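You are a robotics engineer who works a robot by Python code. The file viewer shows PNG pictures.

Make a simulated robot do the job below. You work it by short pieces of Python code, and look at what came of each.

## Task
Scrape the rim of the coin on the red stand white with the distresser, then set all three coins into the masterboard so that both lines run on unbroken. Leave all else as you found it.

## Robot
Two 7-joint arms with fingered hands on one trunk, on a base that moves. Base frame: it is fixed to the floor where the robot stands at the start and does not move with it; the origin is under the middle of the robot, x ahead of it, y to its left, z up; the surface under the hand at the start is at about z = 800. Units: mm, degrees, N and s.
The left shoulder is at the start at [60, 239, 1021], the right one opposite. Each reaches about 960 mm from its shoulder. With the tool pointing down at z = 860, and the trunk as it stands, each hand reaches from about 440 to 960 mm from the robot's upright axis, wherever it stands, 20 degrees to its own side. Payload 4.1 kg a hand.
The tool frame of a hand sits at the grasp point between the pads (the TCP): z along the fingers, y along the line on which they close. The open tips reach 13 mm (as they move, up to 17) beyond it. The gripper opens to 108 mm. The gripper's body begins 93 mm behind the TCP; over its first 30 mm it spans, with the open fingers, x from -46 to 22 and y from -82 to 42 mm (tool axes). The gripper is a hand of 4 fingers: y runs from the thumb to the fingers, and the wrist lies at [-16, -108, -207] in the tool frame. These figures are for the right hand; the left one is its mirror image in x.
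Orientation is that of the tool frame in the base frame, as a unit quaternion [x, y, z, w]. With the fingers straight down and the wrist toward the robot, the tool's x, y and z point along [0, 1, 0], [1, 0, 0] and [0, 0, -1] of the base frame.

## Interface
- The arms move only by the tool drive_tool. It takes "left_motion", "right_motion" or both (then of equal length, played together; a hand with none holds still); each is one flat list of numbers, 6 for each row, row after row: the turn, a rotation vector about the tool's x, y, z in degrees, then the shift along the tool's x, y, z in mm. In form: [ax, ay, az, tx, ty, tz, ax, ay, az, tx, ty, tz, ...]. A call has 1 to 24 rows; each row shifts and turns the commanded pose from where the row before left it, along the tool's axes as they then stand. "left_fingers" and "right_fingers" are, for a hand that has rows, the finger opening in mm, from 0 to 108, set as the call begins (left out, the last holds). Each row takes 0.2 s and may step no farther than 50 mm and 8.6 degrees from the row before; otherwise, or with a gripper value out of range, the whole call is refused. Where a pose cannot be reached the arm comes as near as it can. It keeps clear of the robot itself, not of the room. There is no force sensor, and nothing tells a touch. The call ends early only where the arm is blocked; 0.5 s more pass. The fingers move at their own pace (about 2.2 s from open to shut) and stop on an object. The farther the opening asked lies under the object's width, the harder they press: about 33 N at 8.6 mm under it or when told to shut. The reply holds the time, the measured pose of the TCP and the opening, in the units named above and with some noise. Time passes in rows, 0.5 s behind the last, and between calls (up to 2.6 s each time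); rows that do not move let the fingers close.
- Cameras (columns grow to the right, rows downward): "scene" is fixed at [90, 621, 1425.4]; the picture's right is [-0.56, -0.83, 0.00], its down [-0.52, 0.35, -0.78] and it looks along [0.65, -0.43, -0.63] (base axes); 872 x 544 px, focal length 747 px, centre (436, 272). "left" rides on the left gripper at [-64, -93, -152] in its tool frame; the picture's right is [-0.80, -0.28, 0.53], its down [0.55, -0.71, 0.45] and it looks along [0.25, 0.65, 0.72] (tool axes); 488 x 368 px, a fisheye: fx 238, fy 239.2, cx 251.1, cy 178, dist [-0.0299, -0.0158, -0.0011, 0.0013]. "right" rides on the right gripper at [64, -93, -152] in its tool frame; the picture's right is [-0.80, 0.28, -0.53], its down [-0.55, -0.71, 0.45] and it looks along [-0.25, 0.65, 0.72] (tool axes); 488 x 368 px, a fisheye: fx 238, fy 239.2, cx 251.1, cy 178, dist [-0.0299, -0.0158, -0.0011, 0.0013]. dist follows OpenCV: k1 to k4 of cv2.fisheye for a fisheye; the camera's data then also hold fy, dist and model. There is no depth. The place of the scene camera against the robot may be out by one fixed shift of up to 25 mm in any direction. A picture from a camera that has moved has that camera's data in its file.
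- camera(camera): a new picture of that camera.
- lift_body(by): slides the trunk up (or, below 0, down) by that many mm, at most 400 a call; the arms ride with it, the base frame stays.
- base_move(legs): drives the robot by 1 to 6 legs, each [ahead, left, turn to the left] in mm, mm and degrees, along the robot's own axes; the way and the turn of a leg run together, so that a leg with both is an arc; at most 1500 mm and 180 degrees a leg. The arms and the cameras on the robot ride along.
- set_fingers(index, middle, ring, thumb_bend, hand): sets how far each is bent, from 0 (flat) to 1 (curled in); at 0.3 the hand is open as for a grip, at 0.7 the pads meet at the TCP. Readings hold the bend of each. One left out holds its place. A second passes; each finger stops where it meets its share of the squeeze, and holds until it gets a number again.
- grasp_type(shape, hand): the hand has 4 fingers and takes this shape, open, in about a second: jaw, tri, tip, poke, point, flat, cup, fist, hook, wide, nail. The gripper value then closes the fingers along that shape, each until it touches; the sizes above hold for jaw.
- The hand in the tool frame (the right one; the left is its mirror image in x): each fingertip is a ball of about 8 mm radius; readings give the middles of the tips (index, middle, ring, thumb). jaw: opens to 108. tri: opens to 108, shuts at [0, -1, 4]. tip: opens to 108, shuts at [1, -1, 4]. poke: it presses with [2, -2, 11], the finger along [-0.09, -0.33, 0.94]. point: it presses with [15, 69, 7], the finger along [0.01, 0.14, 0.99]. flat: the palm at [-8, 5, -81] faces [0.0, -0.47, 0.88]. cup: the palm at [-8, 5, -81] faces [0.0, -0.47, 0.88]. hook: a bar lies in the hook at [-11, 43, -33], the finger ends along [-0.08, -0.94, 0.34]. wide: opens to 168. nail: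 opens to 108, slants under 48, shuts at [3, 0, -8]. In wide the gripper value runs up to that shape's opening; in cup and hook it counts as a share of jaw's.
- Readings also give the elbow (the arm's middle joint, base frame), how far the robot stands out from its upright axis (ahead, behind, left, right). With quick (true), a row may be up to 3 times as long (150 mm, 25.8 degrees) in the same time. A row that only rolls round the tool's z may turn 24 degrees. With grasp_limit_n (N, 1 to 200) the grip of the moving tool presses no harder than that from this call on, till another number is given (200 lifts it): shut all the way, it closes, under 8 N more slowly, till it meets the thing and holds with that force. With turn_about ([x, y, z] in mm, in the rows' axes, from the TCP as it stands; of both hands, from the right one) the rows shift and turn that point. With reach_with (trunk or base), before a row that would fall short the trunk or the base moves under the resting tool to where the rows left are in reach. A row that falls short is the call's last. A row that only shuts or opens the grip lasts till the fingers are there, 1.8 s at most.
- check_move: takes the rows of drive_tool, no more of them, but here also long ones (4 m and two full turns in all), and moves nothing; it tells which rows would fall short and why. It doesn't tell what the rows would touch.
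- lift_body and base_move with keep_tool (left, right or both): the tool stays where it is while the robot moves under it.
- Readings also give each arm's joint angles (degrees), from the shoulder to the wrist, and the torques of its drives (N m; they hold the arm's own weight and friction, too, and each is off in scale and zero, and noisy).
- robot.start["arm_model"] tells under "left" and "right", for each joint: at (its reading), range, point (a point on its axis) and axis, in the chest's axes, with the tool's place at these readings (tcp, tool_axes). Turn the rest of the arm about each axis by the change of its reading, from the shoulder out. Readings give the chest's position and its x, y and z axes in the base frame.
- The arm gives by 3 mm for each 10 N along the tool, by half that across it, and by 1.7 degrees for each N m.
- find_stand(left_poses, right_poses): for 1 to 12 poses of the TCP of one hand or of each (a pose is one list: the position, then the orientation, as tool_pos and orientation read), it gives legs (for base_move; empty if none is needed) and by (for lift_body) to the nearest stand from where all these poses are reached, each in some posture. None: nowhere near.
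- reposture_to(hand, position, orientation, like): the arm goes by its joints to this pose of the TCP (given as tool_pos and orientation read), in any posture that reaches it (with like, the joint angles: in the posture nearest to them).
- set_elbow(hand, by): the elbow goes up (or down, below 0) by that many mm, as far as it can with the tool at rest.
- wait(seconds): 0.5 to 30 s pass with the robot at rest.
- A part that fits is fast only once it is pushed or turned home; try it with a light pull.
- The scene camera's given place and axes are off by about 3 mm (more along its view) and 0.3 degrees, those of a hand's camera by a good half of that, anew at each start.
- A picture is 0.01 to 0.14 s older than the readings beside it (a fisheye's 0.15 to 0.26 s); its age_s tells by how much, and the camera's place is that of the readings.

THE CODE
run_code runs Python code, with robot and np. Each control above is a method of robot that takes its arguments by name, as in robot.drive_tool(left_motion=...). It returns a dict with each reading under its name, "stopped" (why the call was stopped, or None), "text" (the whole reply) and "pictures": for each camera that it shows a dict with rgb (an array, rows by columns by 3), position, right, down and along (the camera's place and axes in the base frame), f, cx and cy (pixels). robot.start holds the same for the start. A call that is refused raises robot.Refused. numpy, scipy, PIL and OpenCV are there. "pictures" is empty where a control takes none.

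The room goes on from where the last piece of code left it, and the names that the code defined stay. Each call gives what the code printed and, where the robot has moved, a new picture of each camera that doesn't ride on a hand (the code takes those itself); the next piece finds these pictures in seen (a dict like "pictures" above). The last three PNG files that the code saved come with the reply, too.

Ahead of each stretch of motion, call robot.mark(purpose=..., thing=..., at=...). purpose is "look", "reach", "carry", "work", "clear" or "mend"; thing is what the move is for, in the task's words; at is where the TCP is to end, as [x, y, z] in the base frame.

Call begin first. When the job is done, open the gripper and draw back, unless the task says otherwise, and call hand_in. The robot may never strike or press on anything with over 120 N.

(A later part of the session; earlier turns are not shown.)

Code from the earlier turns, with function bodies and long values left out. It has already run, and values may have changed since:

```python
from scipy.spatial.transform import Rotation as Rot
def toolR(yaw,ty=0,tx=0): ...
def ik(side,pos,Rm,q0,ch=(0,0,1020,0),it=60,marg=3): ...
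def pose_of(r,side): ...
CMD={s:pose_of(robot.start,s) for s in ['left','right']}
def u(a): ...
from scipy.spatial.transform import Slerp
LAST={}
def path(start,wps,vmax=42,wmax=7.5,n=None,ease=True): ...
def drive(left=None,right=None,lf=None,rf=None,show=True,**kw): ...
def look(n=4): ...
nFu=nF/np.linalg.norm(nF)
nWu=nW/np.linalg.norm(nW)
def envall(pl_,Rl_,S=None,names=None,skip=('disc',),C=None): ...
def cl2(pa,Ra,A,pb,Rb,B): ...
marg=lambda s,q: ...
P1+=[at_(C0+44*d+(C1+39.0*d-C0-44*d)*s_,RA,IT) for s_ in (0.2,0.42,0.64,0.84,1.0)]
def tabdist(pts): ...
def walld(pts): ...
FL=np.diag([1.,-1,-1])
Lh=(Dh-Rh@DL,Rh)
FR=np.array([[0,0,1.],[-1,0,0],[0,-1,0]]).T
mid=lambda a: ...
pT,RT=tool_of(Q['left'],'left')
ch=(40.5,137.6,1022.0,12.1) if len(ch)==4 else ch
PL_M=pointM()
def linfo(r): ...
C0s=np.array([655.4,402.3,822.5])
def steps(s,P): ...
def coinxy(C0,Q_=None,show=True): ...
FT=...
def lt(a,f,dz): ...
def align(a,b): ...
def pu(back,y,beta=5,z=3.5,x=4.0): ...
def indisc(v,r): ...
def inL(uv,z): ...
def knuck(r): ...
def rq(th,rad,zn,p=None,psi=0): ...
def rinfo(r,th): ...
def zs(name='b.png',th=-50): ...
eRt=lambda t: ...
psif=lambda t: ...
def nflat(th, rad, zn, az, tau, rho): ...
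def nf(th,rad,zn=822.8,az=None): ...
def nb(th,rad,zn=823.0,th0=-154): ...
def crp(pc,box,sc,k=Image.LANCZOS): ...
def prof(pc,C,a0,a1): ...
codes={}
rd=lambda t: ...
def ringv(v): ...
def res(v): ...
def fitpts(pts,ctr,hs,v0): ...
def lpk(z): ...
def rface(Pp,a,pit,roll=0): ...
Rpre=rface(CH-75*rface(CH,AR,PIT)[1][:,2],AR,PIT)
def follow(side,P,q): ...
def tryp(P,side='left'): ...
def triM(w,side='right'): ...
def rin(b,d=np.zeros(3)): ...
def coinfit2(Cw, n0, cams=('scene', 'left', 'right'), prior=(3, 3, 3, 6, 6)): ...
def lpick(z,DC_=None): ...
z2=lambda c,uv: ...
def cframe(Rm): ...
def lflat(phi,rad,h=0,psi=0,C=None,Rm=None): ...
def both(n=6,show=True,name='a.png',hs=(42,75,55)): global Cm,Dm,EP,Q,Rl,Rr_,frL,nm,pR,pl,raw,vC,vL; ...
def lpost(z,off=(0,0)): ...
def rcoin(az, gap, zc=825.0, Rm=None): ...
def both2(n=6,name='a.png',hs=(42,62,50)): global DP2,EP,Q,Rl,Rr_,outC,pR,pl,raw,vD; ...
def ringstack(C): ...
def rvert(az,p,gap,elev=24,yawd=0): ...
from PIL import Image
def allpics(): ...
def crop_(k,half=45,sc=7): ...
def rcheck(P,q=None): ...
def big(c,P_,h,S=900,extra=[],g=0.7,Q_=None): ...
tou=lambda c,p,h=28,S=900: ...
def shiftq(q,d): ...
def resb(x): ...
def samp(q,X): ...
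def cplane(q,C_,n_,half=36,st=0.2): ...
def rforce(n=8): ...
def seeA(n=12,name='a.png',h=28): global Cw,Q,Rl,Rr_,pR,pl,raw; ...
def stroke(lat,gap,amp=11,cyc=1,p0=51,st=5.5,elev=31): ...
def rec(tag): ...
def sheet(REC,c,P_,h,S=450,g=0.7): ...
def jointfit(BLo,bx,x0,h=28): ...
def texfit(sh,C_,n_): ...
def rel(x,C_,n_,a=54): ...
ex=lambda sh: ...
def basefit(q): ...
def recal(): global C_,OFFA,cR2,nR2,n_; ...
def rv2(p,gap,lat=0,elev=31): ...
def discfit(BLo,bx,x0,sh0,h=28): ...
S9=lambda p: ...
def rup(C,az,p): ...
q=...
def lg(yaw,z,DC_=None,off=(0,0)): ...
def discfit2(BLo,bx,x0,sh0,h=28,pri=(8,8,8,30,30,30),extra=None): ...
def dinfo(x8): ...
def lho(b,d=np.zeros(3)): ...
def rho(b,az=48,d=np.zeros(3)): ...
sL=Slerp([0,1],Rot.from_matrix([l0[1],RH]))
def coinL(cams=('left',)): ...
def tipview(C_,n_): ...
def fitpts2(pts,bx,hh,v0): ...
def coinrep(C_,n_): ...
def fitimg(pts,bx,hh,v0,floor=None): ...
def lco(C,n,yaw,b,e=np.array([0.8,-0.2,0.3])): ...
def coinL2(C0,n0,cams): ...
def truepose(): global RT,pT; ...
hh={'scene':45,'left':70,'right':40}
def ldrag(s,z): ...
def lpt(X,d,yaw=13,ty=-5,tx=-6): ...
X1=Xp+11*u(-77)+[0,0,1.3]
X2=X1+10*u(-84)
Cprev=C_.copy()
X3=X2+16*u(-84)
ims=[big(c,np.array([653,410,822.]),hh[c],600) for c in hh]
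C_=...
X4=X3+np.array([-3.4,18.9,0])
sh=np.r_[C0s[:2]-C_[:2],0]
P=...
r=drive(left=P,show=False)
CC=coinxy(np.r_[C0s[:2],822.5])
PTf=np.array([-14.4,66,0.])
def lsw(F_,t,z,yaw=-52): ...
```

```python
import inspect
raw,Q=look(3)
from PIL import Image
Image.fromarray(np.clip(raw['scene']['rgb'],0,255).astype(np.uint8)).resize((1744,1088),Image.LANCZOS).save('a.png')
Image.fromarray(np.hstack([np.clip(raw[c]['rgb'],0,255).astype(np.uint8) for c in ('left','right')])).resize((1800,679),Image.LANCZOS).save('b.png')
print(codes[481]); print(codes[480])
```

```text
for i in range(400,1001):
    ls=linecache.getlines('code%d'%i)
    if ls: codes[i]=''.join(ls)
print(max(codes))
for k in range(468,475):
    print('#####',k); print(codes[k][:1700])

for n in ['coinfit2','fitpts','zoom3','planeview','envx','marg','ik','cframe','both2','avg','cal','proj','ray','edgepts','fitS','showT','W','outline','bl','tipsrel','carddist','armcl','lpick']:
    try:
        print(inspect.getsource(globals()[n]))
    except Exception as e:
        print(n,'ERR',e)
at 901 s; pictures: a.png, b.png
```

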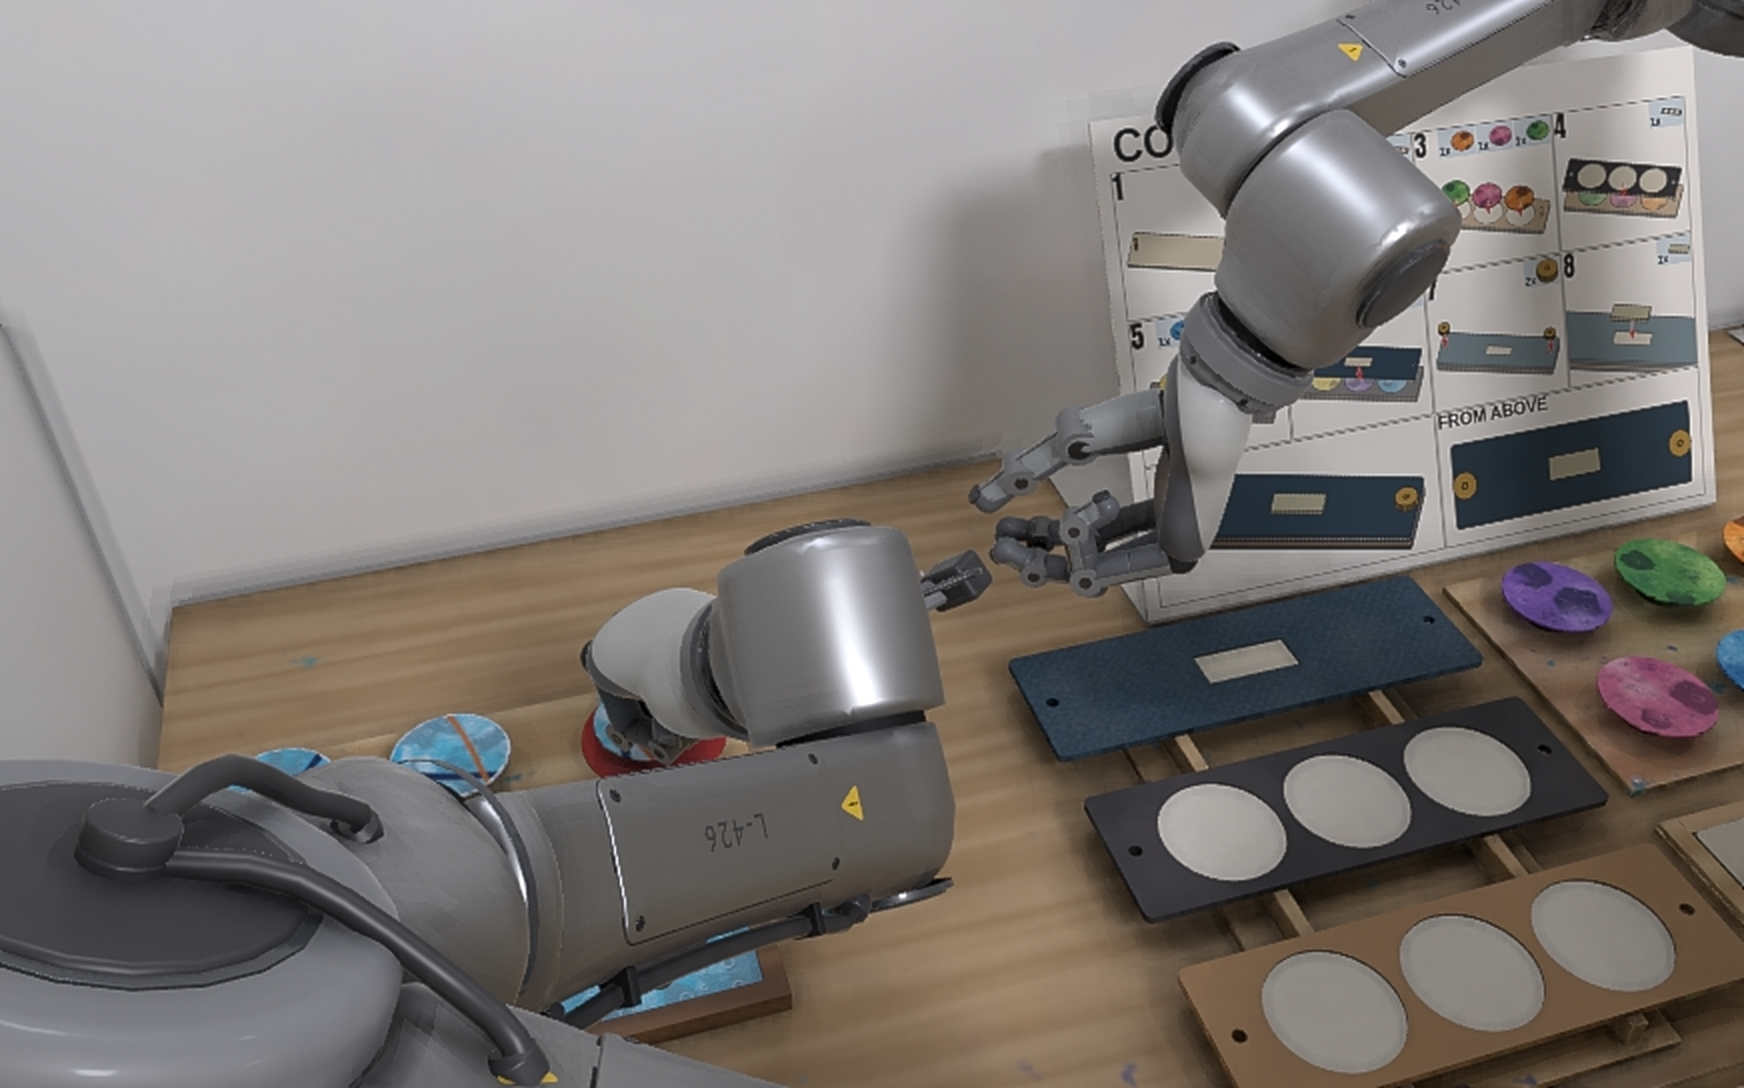

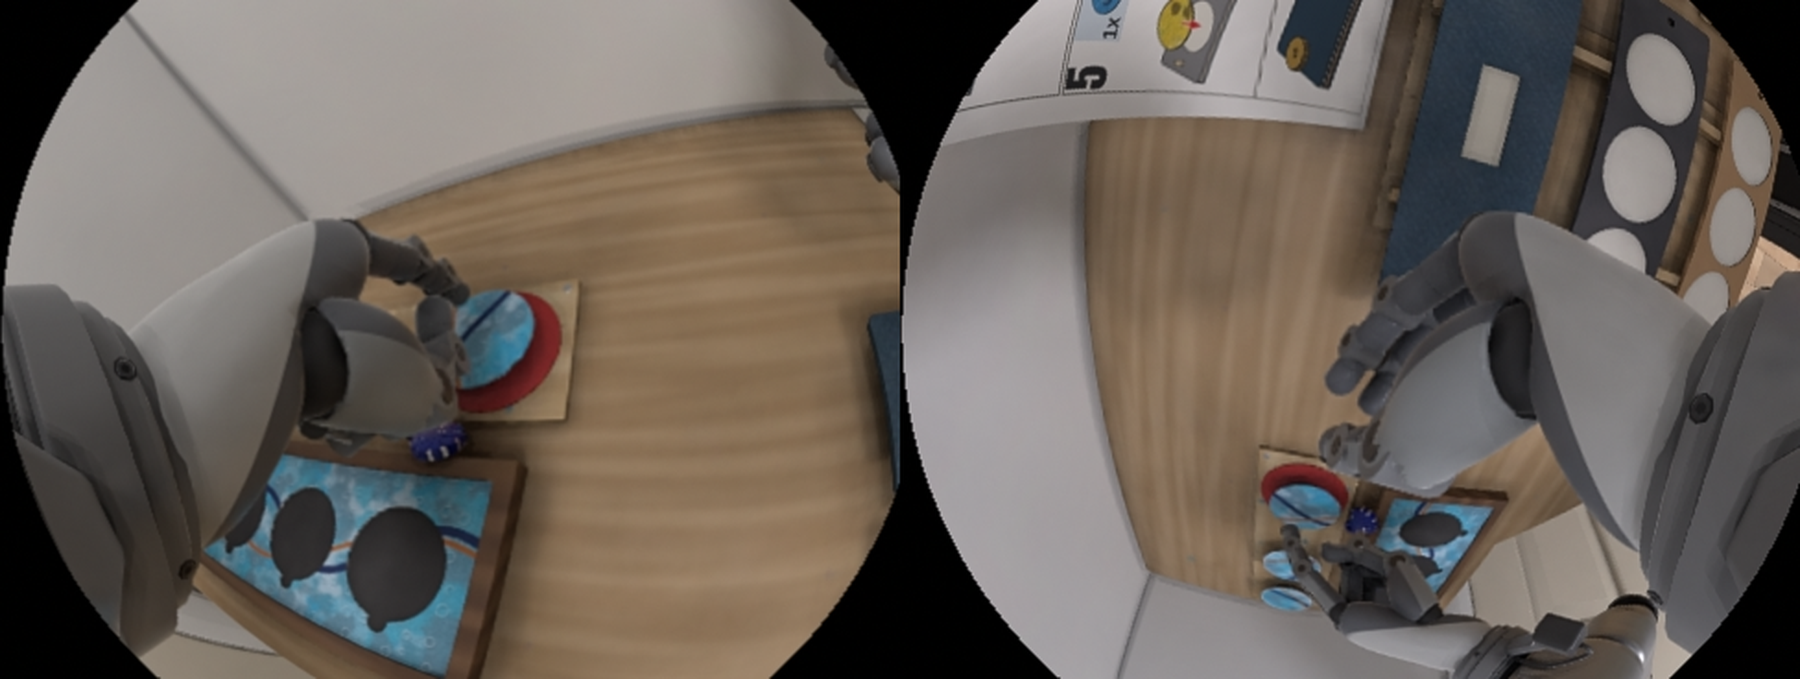

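```python
import linecache
for i in range(400,1001):
    ls=linecache.getlines('code%d'%i)
    if ls: codes[i]=''.join(ls)
m=max(codes); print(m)
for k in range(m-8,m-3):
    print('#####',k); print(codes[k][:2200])
```

```text
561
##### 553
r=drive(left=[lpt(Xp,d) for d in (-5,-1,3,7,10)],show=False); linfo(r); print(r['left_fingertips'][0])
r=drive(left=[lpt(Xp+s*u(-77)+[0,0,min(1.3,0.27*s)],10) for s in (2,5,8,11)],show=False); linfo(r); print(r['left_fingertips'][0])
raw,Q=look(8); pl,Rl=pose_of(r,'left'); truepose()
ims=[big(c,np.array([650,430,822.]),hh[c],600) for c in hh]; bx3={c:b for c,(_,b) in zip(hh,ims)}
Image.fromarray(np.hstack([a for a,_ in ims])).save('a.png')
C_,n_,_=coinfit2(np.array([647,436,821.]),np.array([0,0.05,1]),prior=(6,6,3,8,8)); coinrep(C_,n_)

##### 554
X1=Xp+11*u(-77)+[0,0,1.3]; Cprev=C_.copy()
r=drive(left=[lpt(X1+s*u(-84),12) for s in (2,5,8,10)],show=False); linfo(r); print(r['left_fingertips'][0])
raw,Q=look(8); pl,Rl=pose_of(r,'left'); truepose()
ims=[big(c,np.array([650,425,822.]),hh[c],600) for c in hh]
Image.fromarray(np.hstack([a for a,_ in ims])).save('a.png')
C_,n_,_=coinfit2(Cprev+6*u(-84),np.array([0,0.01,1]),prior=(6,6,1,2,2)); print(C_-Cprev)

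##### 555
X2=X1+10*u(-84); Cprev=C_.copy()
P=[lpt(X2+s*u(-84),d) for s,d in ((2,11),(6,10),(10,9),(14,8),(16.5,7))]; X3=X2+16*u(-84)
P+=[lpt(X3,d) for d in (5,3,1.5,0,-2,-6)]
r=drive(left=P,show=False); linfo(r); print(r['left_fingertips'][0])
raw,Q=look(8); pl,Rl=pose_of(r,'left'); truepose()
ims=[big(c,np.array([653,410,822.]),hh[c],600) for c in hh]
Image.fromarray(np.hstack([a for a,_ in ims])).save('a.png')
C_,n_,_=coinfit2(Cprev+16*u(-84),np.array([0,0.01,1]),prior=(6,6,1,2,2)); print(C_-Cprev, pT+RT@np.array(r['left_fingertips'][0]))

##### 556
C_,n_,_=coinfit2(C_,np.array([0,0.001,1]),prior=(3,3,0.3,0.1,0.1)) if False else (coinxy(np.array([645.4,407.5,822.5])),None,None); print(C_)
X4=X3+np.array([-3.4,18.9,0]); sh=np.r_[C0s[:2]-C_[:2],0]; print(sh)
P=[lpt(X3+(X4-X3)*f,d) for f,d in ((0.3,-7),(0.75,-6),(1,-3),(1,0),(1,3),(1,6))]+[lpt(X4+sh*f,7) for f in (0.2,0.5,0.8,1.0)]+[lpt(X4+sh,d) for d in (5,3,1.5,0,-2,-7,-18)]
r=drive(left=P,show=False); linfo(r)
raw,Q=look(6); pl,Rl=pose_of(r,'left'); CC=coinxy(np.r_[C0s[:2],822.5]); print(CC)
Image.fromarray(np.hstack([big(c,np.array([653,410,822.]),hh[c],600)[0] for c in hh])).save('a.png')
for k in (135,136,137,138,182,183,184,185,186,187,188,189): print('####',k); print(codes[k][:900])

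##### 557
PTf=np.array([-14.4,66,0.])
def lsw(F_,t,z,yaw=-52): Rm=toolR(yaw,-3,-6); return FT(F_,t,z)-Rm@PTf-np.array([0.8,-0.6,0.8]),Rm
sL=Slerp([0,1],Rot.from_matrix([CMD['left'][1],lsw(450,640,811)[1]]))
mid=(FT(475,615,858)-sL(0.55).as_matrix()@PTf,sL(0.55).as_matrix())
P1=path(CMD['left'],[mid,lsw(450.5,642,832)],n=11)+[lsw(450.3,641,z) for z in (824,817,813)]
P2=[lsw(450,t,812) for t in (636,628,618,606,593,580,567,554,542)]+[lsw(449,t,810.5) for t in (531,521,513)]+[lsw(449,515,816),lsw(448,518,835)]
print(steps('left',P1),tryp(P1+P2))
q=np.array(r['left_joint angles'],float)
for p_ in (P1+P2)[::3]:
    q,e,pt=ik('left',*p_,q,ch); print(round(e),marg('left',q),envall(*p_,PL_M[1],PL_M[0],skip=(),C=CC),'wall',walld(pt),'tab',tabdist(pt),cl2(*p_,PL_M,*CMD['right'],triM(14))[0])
at 901 s; pictures: none, as the robot has not moved
```

```python
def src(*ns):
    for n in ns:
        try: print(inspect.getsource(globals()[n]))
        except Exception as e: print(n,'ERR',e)
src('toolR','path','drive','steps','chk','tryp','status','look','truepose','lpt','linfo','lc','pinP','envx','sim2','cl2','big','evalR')
```

```text
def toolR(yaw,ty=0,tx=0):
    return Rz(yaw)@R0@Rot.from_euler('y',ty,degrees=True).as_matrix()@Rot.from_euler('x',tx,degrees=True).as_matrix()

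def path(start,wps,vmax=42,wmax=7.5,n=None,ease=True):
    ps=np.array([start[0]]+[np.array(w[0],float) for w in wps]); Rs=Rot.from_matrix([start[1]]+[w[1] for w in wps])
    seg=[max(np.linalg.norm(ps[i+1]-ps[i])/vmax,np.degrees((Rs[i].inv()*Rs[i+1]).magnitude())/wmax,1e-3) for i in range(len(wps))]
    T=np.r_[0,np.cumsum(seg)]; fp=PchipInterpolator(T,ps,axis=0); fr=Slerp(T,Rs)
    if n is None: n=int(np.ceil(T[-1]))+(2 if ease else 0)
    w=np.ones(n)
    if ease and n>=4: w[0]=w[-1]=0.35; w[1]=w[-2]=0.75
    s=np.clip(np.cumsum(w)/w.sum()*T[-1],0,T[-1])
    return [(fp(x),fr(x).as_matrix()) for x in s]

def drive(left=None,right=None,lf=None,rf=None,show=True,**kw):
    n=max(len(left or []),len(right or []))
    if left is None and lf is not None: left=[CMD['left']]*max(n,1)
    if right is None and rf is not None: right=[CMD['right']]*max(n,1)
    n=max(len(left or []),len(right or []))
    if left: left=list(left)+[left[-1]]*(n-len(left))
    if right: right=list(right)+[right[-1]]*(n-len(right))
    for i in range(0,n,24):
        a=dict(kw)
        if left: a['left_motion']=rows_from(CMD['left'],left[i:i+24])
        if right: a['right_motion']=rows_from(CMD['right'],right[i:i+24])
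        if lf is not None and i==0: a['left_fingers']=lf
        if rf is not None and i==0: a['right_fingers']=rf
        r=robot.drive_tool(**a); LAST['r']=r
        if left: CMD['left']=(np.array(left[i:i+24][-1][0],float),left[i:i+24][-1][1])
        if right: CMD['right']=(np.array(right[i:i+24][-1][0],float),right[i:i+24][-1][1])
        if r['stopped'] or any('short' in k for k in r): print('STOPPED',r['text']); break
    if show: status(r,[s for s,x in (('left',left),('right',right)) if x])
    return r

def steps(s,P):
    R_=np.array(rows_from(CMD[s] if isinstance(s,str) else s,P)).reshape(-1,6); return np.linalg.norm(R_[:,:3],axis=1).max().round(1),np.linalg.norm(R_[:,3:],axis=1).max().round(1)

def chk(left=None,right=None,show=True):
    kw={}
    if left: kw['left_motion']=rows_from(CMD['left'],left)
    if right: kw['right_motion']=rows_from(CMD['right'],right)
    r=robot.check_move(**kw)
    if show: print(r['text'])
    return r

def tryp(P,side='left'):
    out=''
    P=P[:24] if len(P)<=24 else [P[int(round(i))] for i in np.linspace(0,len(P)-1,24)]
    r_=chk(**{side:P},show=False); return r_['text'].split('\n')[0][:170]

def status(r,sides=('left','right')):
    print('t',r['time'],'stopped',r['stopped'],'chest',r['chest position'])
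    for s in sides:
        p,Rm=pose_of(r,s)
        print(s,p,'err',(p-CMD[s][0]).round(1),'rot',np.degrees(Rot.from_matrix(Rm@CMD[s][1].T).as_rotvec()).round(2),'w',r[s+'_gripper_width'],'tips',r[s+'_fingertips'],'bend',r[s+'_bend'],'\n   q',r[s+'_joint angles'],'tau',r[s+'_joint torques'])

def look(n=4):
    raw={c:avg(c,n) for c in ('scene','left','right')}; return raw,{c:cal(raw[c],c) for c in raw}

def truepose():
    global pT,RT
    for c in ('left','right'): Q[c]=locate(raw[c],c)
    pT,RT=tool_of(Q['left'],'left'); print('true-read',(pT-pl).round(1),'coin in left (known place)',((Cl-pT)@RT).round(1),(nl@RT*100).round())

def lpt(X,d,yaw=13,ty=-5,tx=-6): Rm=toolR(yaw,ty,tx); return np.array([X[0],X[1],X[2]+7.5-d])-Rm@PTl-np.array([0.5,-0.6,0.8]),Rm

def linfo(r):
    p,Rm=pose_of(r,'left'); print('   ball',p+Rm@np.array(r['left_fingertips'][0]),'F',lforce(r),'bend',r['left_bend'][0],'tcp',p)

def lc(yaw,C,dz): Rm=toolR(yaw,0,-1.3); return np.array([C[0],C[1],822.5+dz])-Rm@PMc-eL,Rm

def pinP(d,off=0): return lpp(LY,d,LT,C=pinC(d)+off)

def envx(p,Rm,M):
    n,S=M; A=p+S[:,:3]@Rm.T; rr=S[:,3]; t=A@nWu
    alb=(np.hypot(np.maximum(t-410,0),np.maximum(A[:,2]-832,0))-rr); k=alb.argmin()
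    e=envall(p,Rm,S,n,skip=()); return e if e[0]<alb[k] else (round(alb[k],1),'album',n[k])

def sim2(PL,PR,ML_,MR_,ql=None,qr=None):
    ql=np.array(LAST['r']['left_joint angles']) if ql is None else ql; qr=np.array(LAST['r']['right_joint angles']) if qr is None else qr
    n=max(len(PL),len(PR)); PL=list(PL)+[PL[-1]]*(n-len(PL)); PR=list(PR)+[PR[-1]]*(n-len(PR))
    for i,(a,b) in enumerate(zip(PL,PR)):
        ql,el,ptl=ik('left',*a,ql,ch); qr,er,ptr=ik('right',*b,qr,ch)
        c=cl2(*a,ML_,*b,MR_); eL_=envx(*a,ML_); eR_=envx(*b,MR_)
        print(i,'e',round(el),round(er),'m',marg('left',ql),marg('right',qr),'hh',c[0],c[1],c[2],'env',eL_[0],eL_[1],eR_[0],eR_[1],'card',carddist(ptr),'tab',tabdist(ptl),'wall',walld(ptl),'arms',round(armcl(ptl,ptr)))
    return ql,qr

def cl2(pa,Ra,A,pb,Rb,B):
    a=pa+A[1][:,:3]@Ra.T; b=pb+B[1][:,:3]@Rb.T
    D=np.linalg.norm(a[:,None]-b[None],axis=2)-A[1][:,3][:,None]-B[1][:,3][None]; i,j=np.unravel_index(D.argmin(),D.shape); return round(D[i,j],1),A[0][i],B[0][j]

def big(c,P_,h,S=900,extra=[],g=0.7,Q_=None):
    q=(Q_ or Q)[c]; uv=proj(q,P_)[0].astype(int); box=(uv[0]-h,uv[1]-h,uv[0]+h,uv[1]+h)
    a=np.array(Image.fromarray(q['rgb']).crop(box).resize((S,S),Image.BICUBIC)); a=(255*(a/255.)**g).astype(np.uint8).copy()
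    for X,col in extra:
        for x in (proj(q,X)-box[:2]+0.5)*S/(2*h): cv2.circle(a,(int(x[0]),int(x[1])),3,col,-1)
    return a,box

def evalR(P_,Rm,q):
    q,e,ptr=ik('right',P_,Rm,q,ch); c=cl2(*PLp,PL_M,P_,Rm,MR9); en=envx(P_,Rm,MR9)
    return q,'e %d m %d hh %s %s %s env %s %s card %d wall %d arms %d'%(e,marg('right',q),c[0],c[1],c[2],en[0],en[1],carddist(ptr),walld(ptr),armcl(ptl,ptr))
at 901 s; pictures: none, as the robot has not moved
```

```python
pFT=lambda F,t,z: np.r_[F*nFu[:2]+t*nWu[:2],z]
PTf=np.array([-14.4,66,0.])
def lsw(F_,t,z,yaw=-52): Rm=toolR(yaw,-3,-6); return pFT(F_,t,z)-Rm@PTf-np.array([0.8,-0.6,0.8]),Rm
r=LAST['r']
sL=Slerp([0,1],Rot.from_matrix([CMD['left'][1],lsw(450,640,811)[1]]))
mid=(pFT(475,615,858)-sL(0.55).as_matrix()@PTf,sL(0.55).as_matrix())
P1=path(CMD['left'],[mid,lsw(450.5,642,832)],n=11)+[lsw(450.3,641,z) for z in (824,817,813)]
P2=[lsw(450,t,812) for t in (636,628,618,606,593,580,567,554,542)]+[lsw(449,t,810.5) for t in (531,521,513)]+[lsw(449,515,816),lsw(448,518,835)]
print(steps('left',P1),tryp(P1+P2))
q=np.array(r['left_joint angles'],float)
for p_ in (P1+P2)[::2]:
    q,e,pt=ik('left',*p_,q,ch); print(round(e),marg('left',q),envall(*p_,PL_M[1],PL_M[0],skip=(),C=CC),'wall',walld(pt),'tab',tabdist(pt),cl2(*p_,PL_M,*CMD['right'],triM(14))[0])
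for k in (135,136,137,138): print('####',k); print(codes[k][:1100])
Image.fromarray(np.hstack([big(c,np.array([603,440,810.]),h,800)[0] for c,h in (('left',45),('right',30))])).save('a.png')
```

```text
(np.float64(7.1), np.float64(17.4)) every row is in reach
0 10 (np.float64(18.6), 'coinR', 'index') wall 139 tab 228 122.3
0 12 (np.float64(24.9), 'coinR', 'index') wall 127 tab 225 177.9
0 16 (np.float64(27.0), 'coinR', 'index') wall 126 tab 242 213.9
0 3 (np.float64(30.9), 'coinR', 'index') wall 146 tab 240 228.5
0 3 (np.float64(27.2), 'frame', 'index') wall 102 tab 212 245.4
0 5 (np.float64(13.7), 'wall', 'wrist') wall 82 tab 202 256.3
0 6 (np.float64(5.8), 'frame', 'index') wall 83 tab 187 259.7
0 6 (np.float64(3.0), 'plank', 'index') wall 87 tab 182 256.5
0 7 (np.float64(3.0), 'plank', 'index') wall 97 tab 182 239.5
0 7 (np.float64(3.0), 'plank', 'index') wall 106 tab 182 216.2
0 8 (np.float64(3.0), 'plank', 'index') wall 115 tab 182 192.3
0 9 (np.float64(3.0), 'plank', 'index') wall 124 tab 182 169.9
0 10 (np.float64(2.0), 'table', 'index') wall 132 tab 180 152.6
0 9 (np.float64(7.5), 'table', 'index') wall 135 tab 186 145.0
#### 135
CC=np.array([653.6,402.6,822.5]); eL=np.array([1.0,-0.6,-0.9]); RB=toolR(-107,0,-11)
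pl0=CMD['left'][0]
P=path(CMD['left'],[(pl0+4*d+[0,0,8],RA),at_(FT(452,637,832),RB,TT),at_(FT(449.5,635,813),RB,TT)],vmax=14)
P+=[at_(FT(449.5,t,813),RB,TT) for t in (629,620,608,595,582,569,556,543,531)]+[at_(FT(447,t,812.5),RB,TT) for t in (521,515)]
print([envall(*p,LO[1],LO[0],skip=())[:3] for p in P]); print(min(cl2(*p,LO,*Rw,RWo)[0] for p in P))
c=chk(left=P,show=False); print(c['text'][:100])

#### 136
P=path(CMD['left'],[(pl0+4*d+[0,0,8],RA),at_(FT(453,637,830),RB,TT),at_(FT(451.3,635,813),RB,TT)],vmax=14)
P+=[at_(FT(451.3,t,813),RB,TT) for t in (629,620,608,595,582,569,556,543,531)]+[at_(FT(450,t,812.5),RB,TT) for t in (521,515)]
P+=[at_(FT(450,517,818),RB,TT),at_(FT(448,520,835),RB,TT)]
robot.mark(purpose='mend',thing='distresser, out of the gap onto the table',at=P[-1][0].round().tolist())
r=drive(left=P)
raw,Q=look(2)
save(raw['scene'],'a.png',1.5); save(raw['left'],'b.png',2.5); save(raw['right'],'c.png',2.5)

#### 137
qL=locate(raw['left'],'left',names=STATIC+['coinM','coinL'],thr=0.9); qS=Q['scene']; qR=locate(raw['right'],'right',names=STATIC+['coinM','coinL'],thr=0.85)
print(fitcircle(qL,(655,402,823.5),R=31.85,fixR=True,w=4),fitcircle(qS,(655,402,823.5),R=31.85,fixR=True,w=4))
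Image.fromarray(np.hstack([planeview(q,np.array([0,0,806.5]),np.array([0,-1.,0]),np.array([-1.,0,0]),(-370,-290),(-595,-535),7) for q in (qL,qS,qR)])).save('a.png')
qLn=np.array(LAST['r']['left_joint angles']); ch=(*LAST['r']['chest position'],12.1); qRn=np.array(LAST['r']['right_joint angles'])
for yaw in (-150,-170,-185,-195):
    q=qLn.copy()
    for y_ in np.linspace(-107,yaw,10): q,e,pts=ik('left',np.array([562,322,801.]),toolR(y_),q,ch)
    print(yaw,round(e,1),q.round(),pts[3].round(),pts[5].round())

#### 138

import inspect
for nm in ['toolR','path','drive','chk','status','look','avg','cal','locate','proj','onz','planeview','crop','save','enh','over','fk','ik','follow','marg','tipM','nailM','cl2','envall','envx','dpts','fitW','fitD','presspose','force','rimside','polar','lineangs','fitcircle','tview','tool_of']:
    try:
        f=globals()[nm]
        print(nm, inspect.signature(f))
    except Exception as e:
        print(nm,'ERR',e)
print(status(LAST['r']) if 'r' in inspect.signature(status).parameters else status())
print(CMD)
at 901 s; pictures: scene, a.png
```

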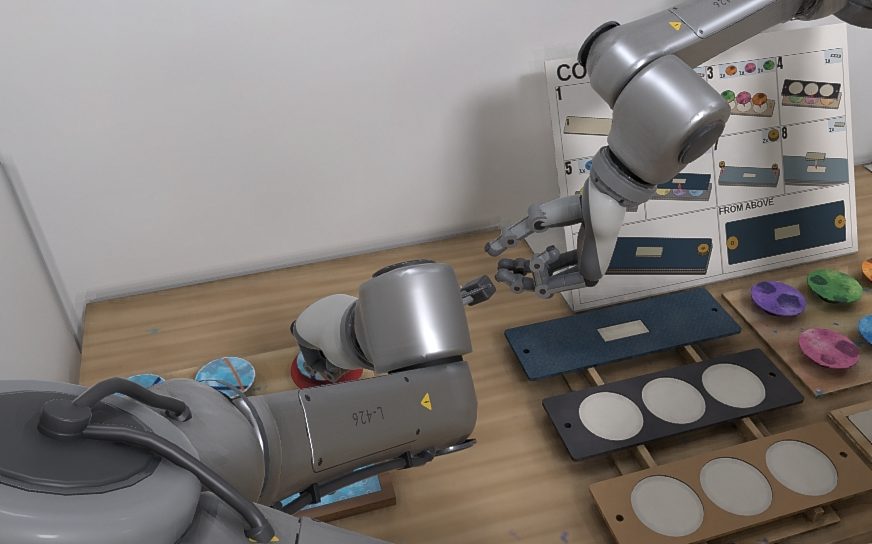

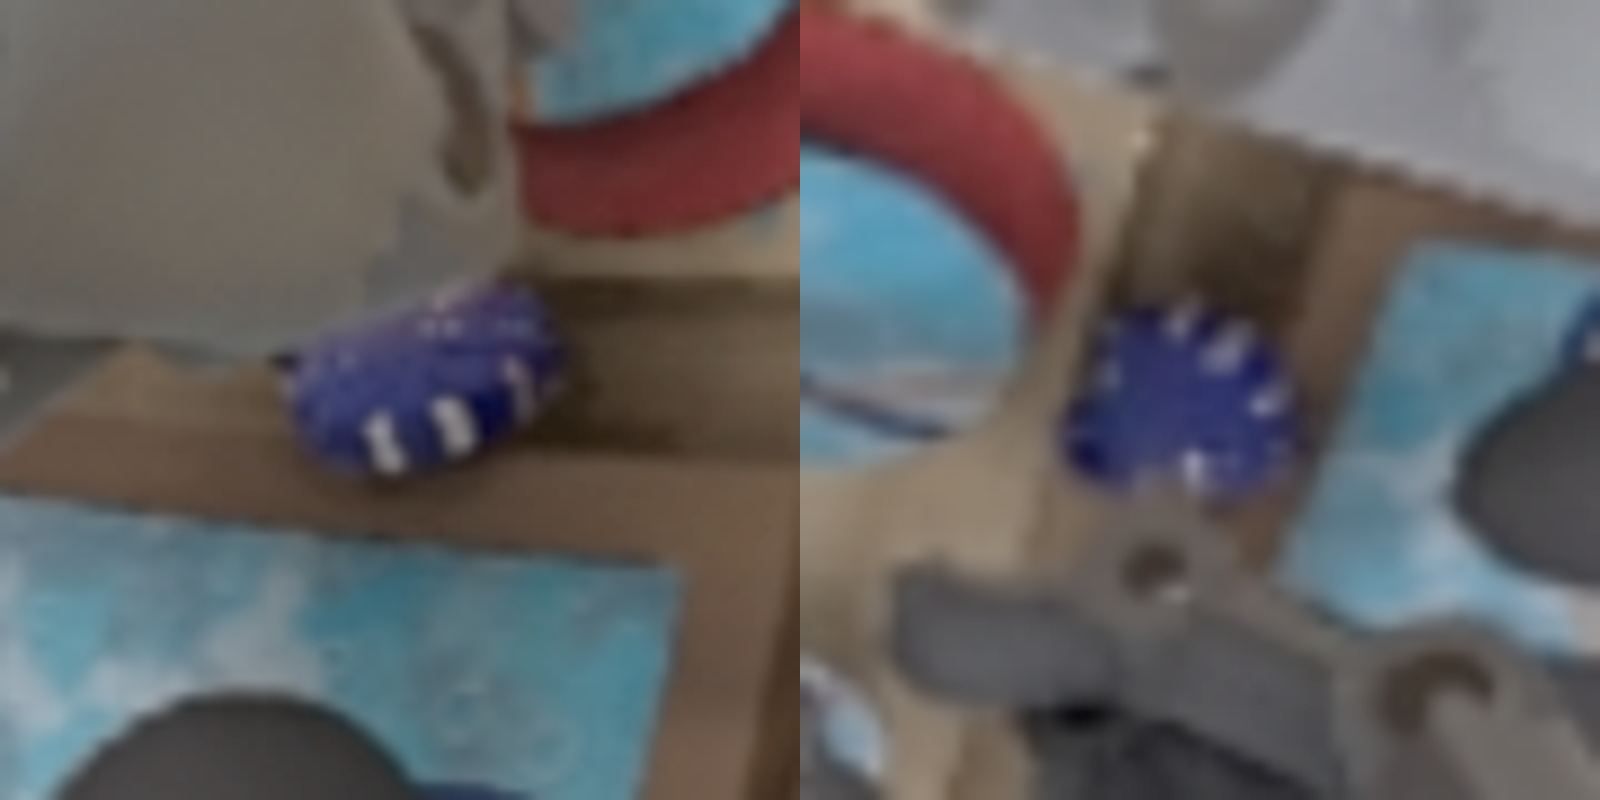

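```python
def mk(yw):
    sL=Slerp([0,1],Rot.from_matrix([CMD['left'][1],lsw(450,640,811,yw)[1]]))
    mid=(pFT(480,615,856)-sL(0.55).as_matrix()@PTf,sL(0.55).as_matrix())
    P1=path(CMD['left'],[mid,lsw(450.5,640,832,yw)],n=11)+[lsw(450.3,639,z,yw) for z in (824,817,813)]
    P2=[lsw(450,t,812,yw-k) for t,k in zip((635,628,618,606,593,580,567,554,542),(0,0,1,2,3,4,5,6,6))]+[lsw(449,t,810.5,yw-6) for t in (531,521,513)]+[lsw(449,515,816,yw-6),lsw(448,518,835,yw-6)]
    return P1,P2
P1,P2=mk(-46); t_=tryp(P1+P2); print(steps('left',P1),t_)
q=np.array(r['left_joint angles'],float); mw=999
for p_ in (P1+P2):
    q,e,pt=ik('left',*p_,q,ch); mw=min(mw,walld(pt))
print(mw)
if 'every row' in t_ and mw>=90:
    robot.mark(purpose='mend',thing='distresser, out of the gap onto the table',at=P2[-1][0].round().tolist())
    r=drive(left=P1,show=False); linfo(r)
    raw,Q=look(3); p,Rm=pose_of(r,'left'); b=p+Rm@np.array(r['left_fingertips'][0]); print(b@nFu,b@nWu,b[2])
    Image.fromarray(np.hstack([big(c,pFT(450,620,810.),h,600)[0] for c,h in (('scene',50),('left',50),('right',30))])).save('a.png')
```

```text
(np.float64(6.4), np.float64(16.1)) every row is in reach
99
   ball [621.5 475.5 813.7] F [ 1.6 -3.1  3.1] bend 0.28 tcp [584.7 533.7 805.5]
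452.2599996320697 638.5715745441322 813.6512988809933
at 905 s; pictures: scene, a.png
```

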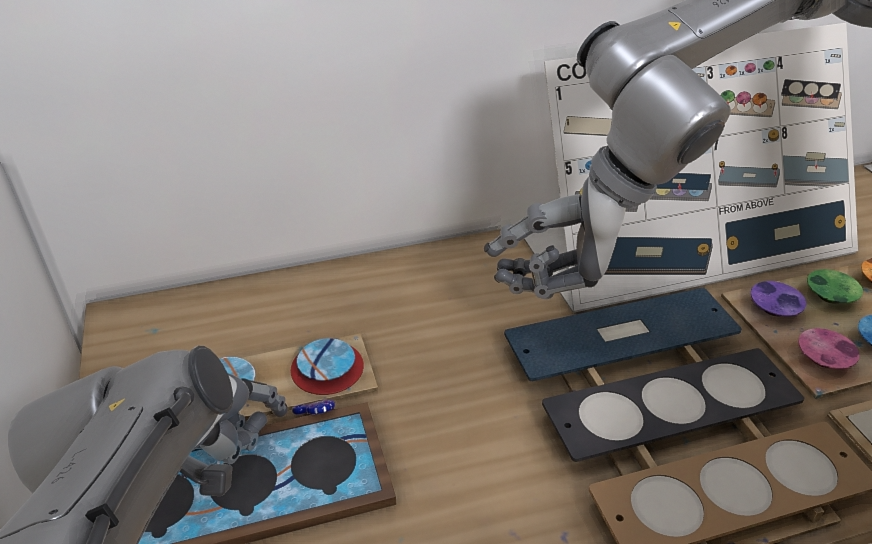

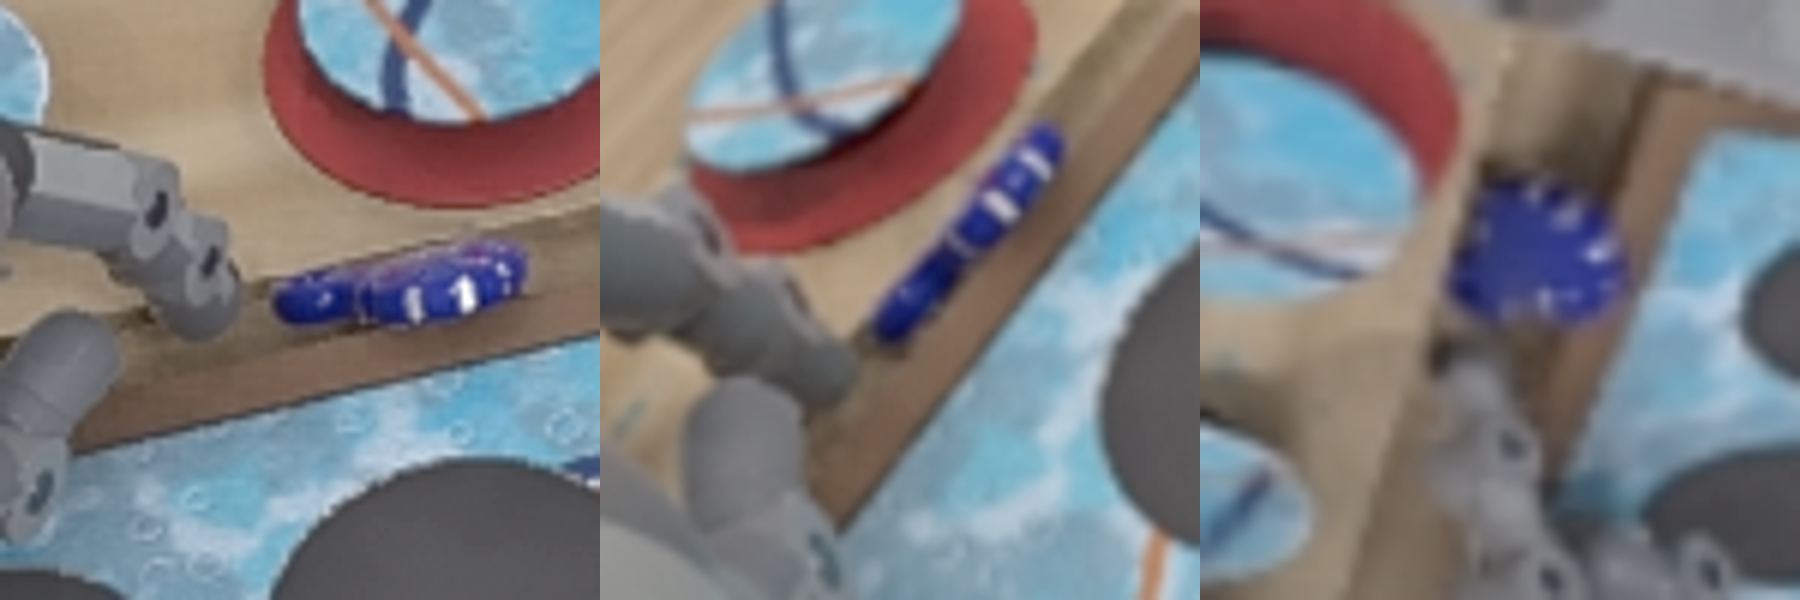

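```python
yw=-46
P2=[lsw(449.3,t,811.3,yw-k) for t,k in zip((635,628,618,606,593,580,567,554,542),(0,0,1,2,3,4,5,6,6))]+[lsw(448.5,t,810.0,yw-6) for t in (531,521,513)]+[lsw(448.5,515,816,yw-6),lsw(448,518,835,yw-6)]
r=drive(left=P2[:5],show=False); linfo(r)
raw,Q=look(2)
Image.fromarray(np.hstack([big(c,pFT(450,575,810.),h,600)[0] for c,h in (('scene',50),('left',50),('right',30))])).save('a.png')
```

```text
ball [606.7 432.2 811. ] F [ 2.4 -2.7  2. ] bend 0.28 tcp [572.6 492.1 803.1]
at 906 s; pictures: scene, a.png
```

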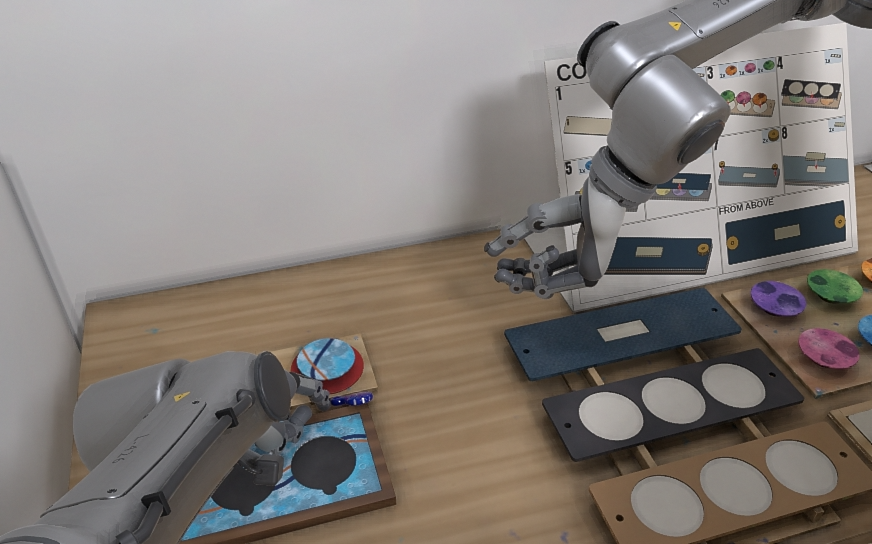

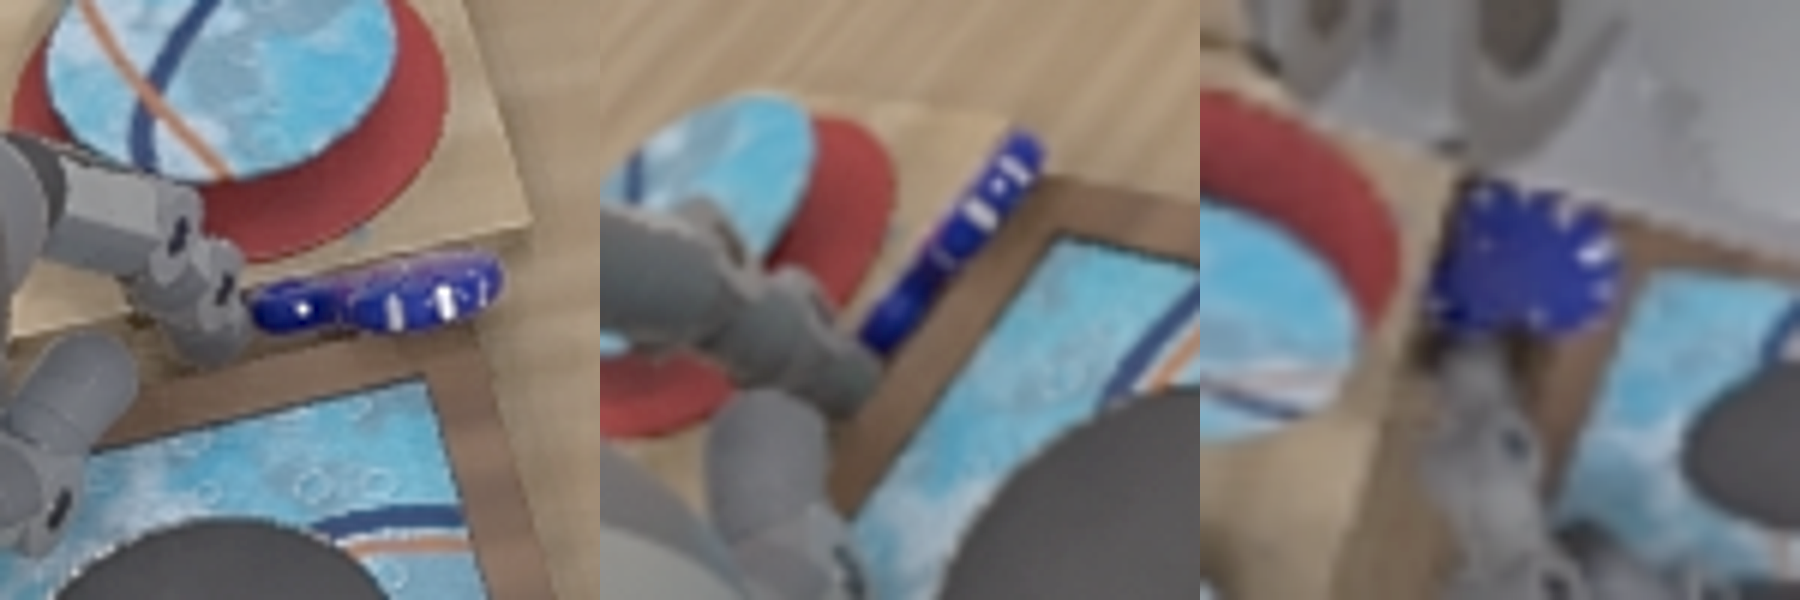

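```python
P3=[lsw(449.3,t,811.3,yw-k) for t,k in zip((584,573,561,550),(4,5,6,6))]+[lsw(448.5,t,810.0,yw-6) for t in (540,532,527)]+[lsw(448.5,529,816,yw-6),lsw(448,533,832,yw-6)]
r=drive(left=P3,show=False); linfo(r)
raw,Q=look(4)
Image.fromarray(np.hstack([big(c,pFT(450,500,803.),h,600)[0] for c,h in (('scene',50),('left',50),('right',40))])).save('a.png')
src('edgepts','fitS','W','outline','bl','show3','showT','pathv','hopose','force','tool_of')
print(Lh,Rpre,FL,FR)
```

```text
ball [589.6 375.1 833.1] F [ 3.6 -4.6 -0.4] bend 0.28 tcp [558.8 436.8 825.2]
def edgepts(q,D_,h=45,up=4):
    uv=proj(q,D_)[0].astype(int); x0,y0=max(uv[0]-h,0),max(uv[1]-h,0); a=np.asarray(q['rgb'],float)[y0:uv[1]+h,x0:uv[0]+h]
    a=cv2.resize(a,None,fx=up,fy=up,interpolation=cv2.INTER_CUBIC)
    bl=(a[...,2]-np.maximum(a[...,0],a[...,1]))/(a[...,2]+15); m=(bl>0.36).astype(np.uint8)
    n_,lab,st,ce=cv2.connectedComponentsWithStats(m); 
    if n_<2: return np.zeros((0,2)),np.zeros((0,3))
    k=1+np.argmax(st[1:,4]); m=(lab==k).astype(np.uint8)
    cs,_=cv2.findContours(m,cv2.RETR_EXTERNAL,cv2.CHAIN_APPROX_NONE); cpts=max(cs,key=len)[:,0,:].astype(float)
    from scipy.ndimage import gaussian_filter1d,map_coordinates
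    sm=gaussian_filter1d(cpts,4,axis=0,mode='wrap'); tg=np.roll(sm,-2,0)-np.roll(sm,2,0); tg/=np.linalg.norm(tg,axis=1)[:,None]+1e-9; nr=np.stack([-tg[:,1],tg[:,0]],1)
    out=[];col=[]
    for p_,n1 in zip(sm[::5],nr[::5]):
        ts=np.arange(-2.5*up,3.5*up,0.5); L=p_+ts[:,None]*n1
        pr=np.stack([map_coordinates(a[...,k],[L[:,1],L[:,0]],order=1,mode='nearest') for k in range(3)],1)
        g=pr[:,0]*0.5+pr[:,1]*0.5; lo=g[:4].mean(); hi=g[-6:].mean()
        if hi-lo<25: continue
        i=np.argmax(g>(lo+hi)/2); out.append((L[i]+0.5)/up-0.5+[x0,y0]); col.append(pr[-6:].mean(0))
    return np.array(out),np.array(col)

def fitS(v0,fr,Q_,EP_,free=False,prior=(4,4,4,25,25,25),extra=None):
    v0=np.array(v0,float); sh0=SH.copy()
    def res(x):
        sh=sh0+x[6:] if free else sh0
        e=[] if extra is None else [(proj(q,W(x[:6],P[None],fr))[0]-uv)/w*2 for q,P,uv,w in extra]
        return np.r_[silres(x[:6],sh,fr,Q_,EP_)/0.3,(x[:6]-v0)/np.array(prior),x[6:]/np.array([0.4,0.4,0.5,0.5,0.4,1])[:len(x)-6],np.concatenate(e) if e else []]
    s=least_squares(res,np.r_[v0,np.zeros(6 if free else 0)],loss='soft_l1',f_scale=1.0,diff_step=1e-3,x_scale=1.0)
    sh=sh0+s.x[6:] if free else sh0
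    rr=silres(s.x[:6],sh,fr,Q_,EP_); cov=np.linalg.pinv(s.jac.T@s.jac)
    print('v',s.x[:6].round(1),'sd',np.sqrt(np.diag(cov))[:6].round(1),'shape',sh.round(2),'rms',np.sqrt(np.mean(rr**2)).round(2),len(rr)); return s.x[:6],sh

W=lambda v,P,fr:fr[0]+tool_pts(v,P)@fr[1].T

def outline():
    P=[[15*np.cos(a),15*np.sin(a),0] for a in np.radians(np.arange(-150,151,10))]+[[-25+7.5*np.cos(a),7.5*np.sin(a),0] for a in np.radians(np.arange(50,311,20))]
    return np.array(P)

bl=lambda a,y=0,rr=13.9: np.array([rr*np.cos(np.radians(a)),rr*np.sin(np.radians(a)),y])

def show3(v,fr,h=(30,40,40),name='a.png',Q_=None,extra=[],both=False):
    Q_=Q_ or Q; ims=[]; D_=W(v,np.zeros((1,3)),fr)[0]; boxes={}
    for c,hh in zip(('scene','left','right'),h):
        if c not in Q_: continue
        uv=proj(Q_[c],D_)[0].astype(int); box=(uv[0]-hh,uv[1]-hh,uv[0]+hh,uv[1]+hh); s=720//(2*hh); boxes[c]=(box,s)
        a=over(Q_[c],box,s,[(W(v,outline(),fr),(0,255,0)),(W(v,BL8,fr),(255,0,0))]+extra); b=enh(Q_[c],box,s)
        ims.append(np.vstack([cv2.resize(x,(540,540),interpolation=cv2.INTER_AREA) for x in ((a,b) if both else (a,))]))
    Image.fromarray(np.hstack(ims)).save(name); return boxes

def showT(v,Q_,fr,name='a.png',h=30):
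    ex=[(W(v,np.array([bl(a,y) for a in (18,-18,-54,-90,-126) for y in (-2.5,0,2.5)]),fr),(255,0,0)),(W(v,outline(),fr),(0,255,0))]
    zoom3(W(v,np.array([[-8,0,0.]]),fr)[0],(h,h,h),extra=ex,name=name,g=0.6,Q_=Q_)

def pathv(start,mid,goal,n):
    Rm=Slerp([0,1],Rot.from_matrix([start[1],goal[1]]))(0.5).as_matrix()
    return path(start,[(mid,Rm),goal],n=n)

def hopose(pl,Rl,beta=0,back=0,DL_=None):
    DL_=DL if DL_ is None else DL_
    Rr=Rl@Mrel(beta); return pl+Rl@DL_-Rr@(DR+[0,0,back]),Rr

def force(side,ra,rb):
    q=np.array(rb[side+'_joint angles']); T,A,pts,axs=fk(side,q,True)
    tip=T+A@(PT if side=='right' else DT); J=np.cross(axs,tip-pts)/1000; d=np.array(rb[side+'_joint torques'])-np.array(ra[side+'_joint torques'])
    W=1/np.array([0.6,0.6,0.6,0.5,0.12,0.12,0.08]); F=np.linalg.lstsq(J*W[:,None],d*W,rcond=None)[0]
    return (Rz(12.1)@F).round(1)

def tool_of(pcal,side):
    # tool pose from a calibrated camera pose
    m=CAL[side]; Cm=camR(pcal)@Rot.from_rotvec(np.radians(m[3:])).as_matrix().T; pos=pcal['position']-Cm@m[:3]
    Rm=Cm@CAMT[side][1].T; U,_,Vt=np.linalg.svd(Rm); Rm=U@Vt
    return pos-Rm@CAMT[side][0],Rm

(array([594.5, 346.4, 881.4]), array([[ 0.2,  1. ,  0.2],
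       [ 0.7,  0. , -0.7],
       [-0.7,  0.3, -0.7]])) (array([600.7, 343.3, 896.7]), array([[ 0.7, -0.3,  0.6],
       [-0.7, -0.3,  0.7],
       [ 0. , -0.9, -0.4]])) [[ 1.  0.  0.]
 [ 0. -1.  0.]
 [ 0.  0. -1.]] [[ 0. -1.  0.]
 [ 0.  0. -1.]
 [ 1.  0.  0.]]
at 908 s; pictures: scene, a.png
```

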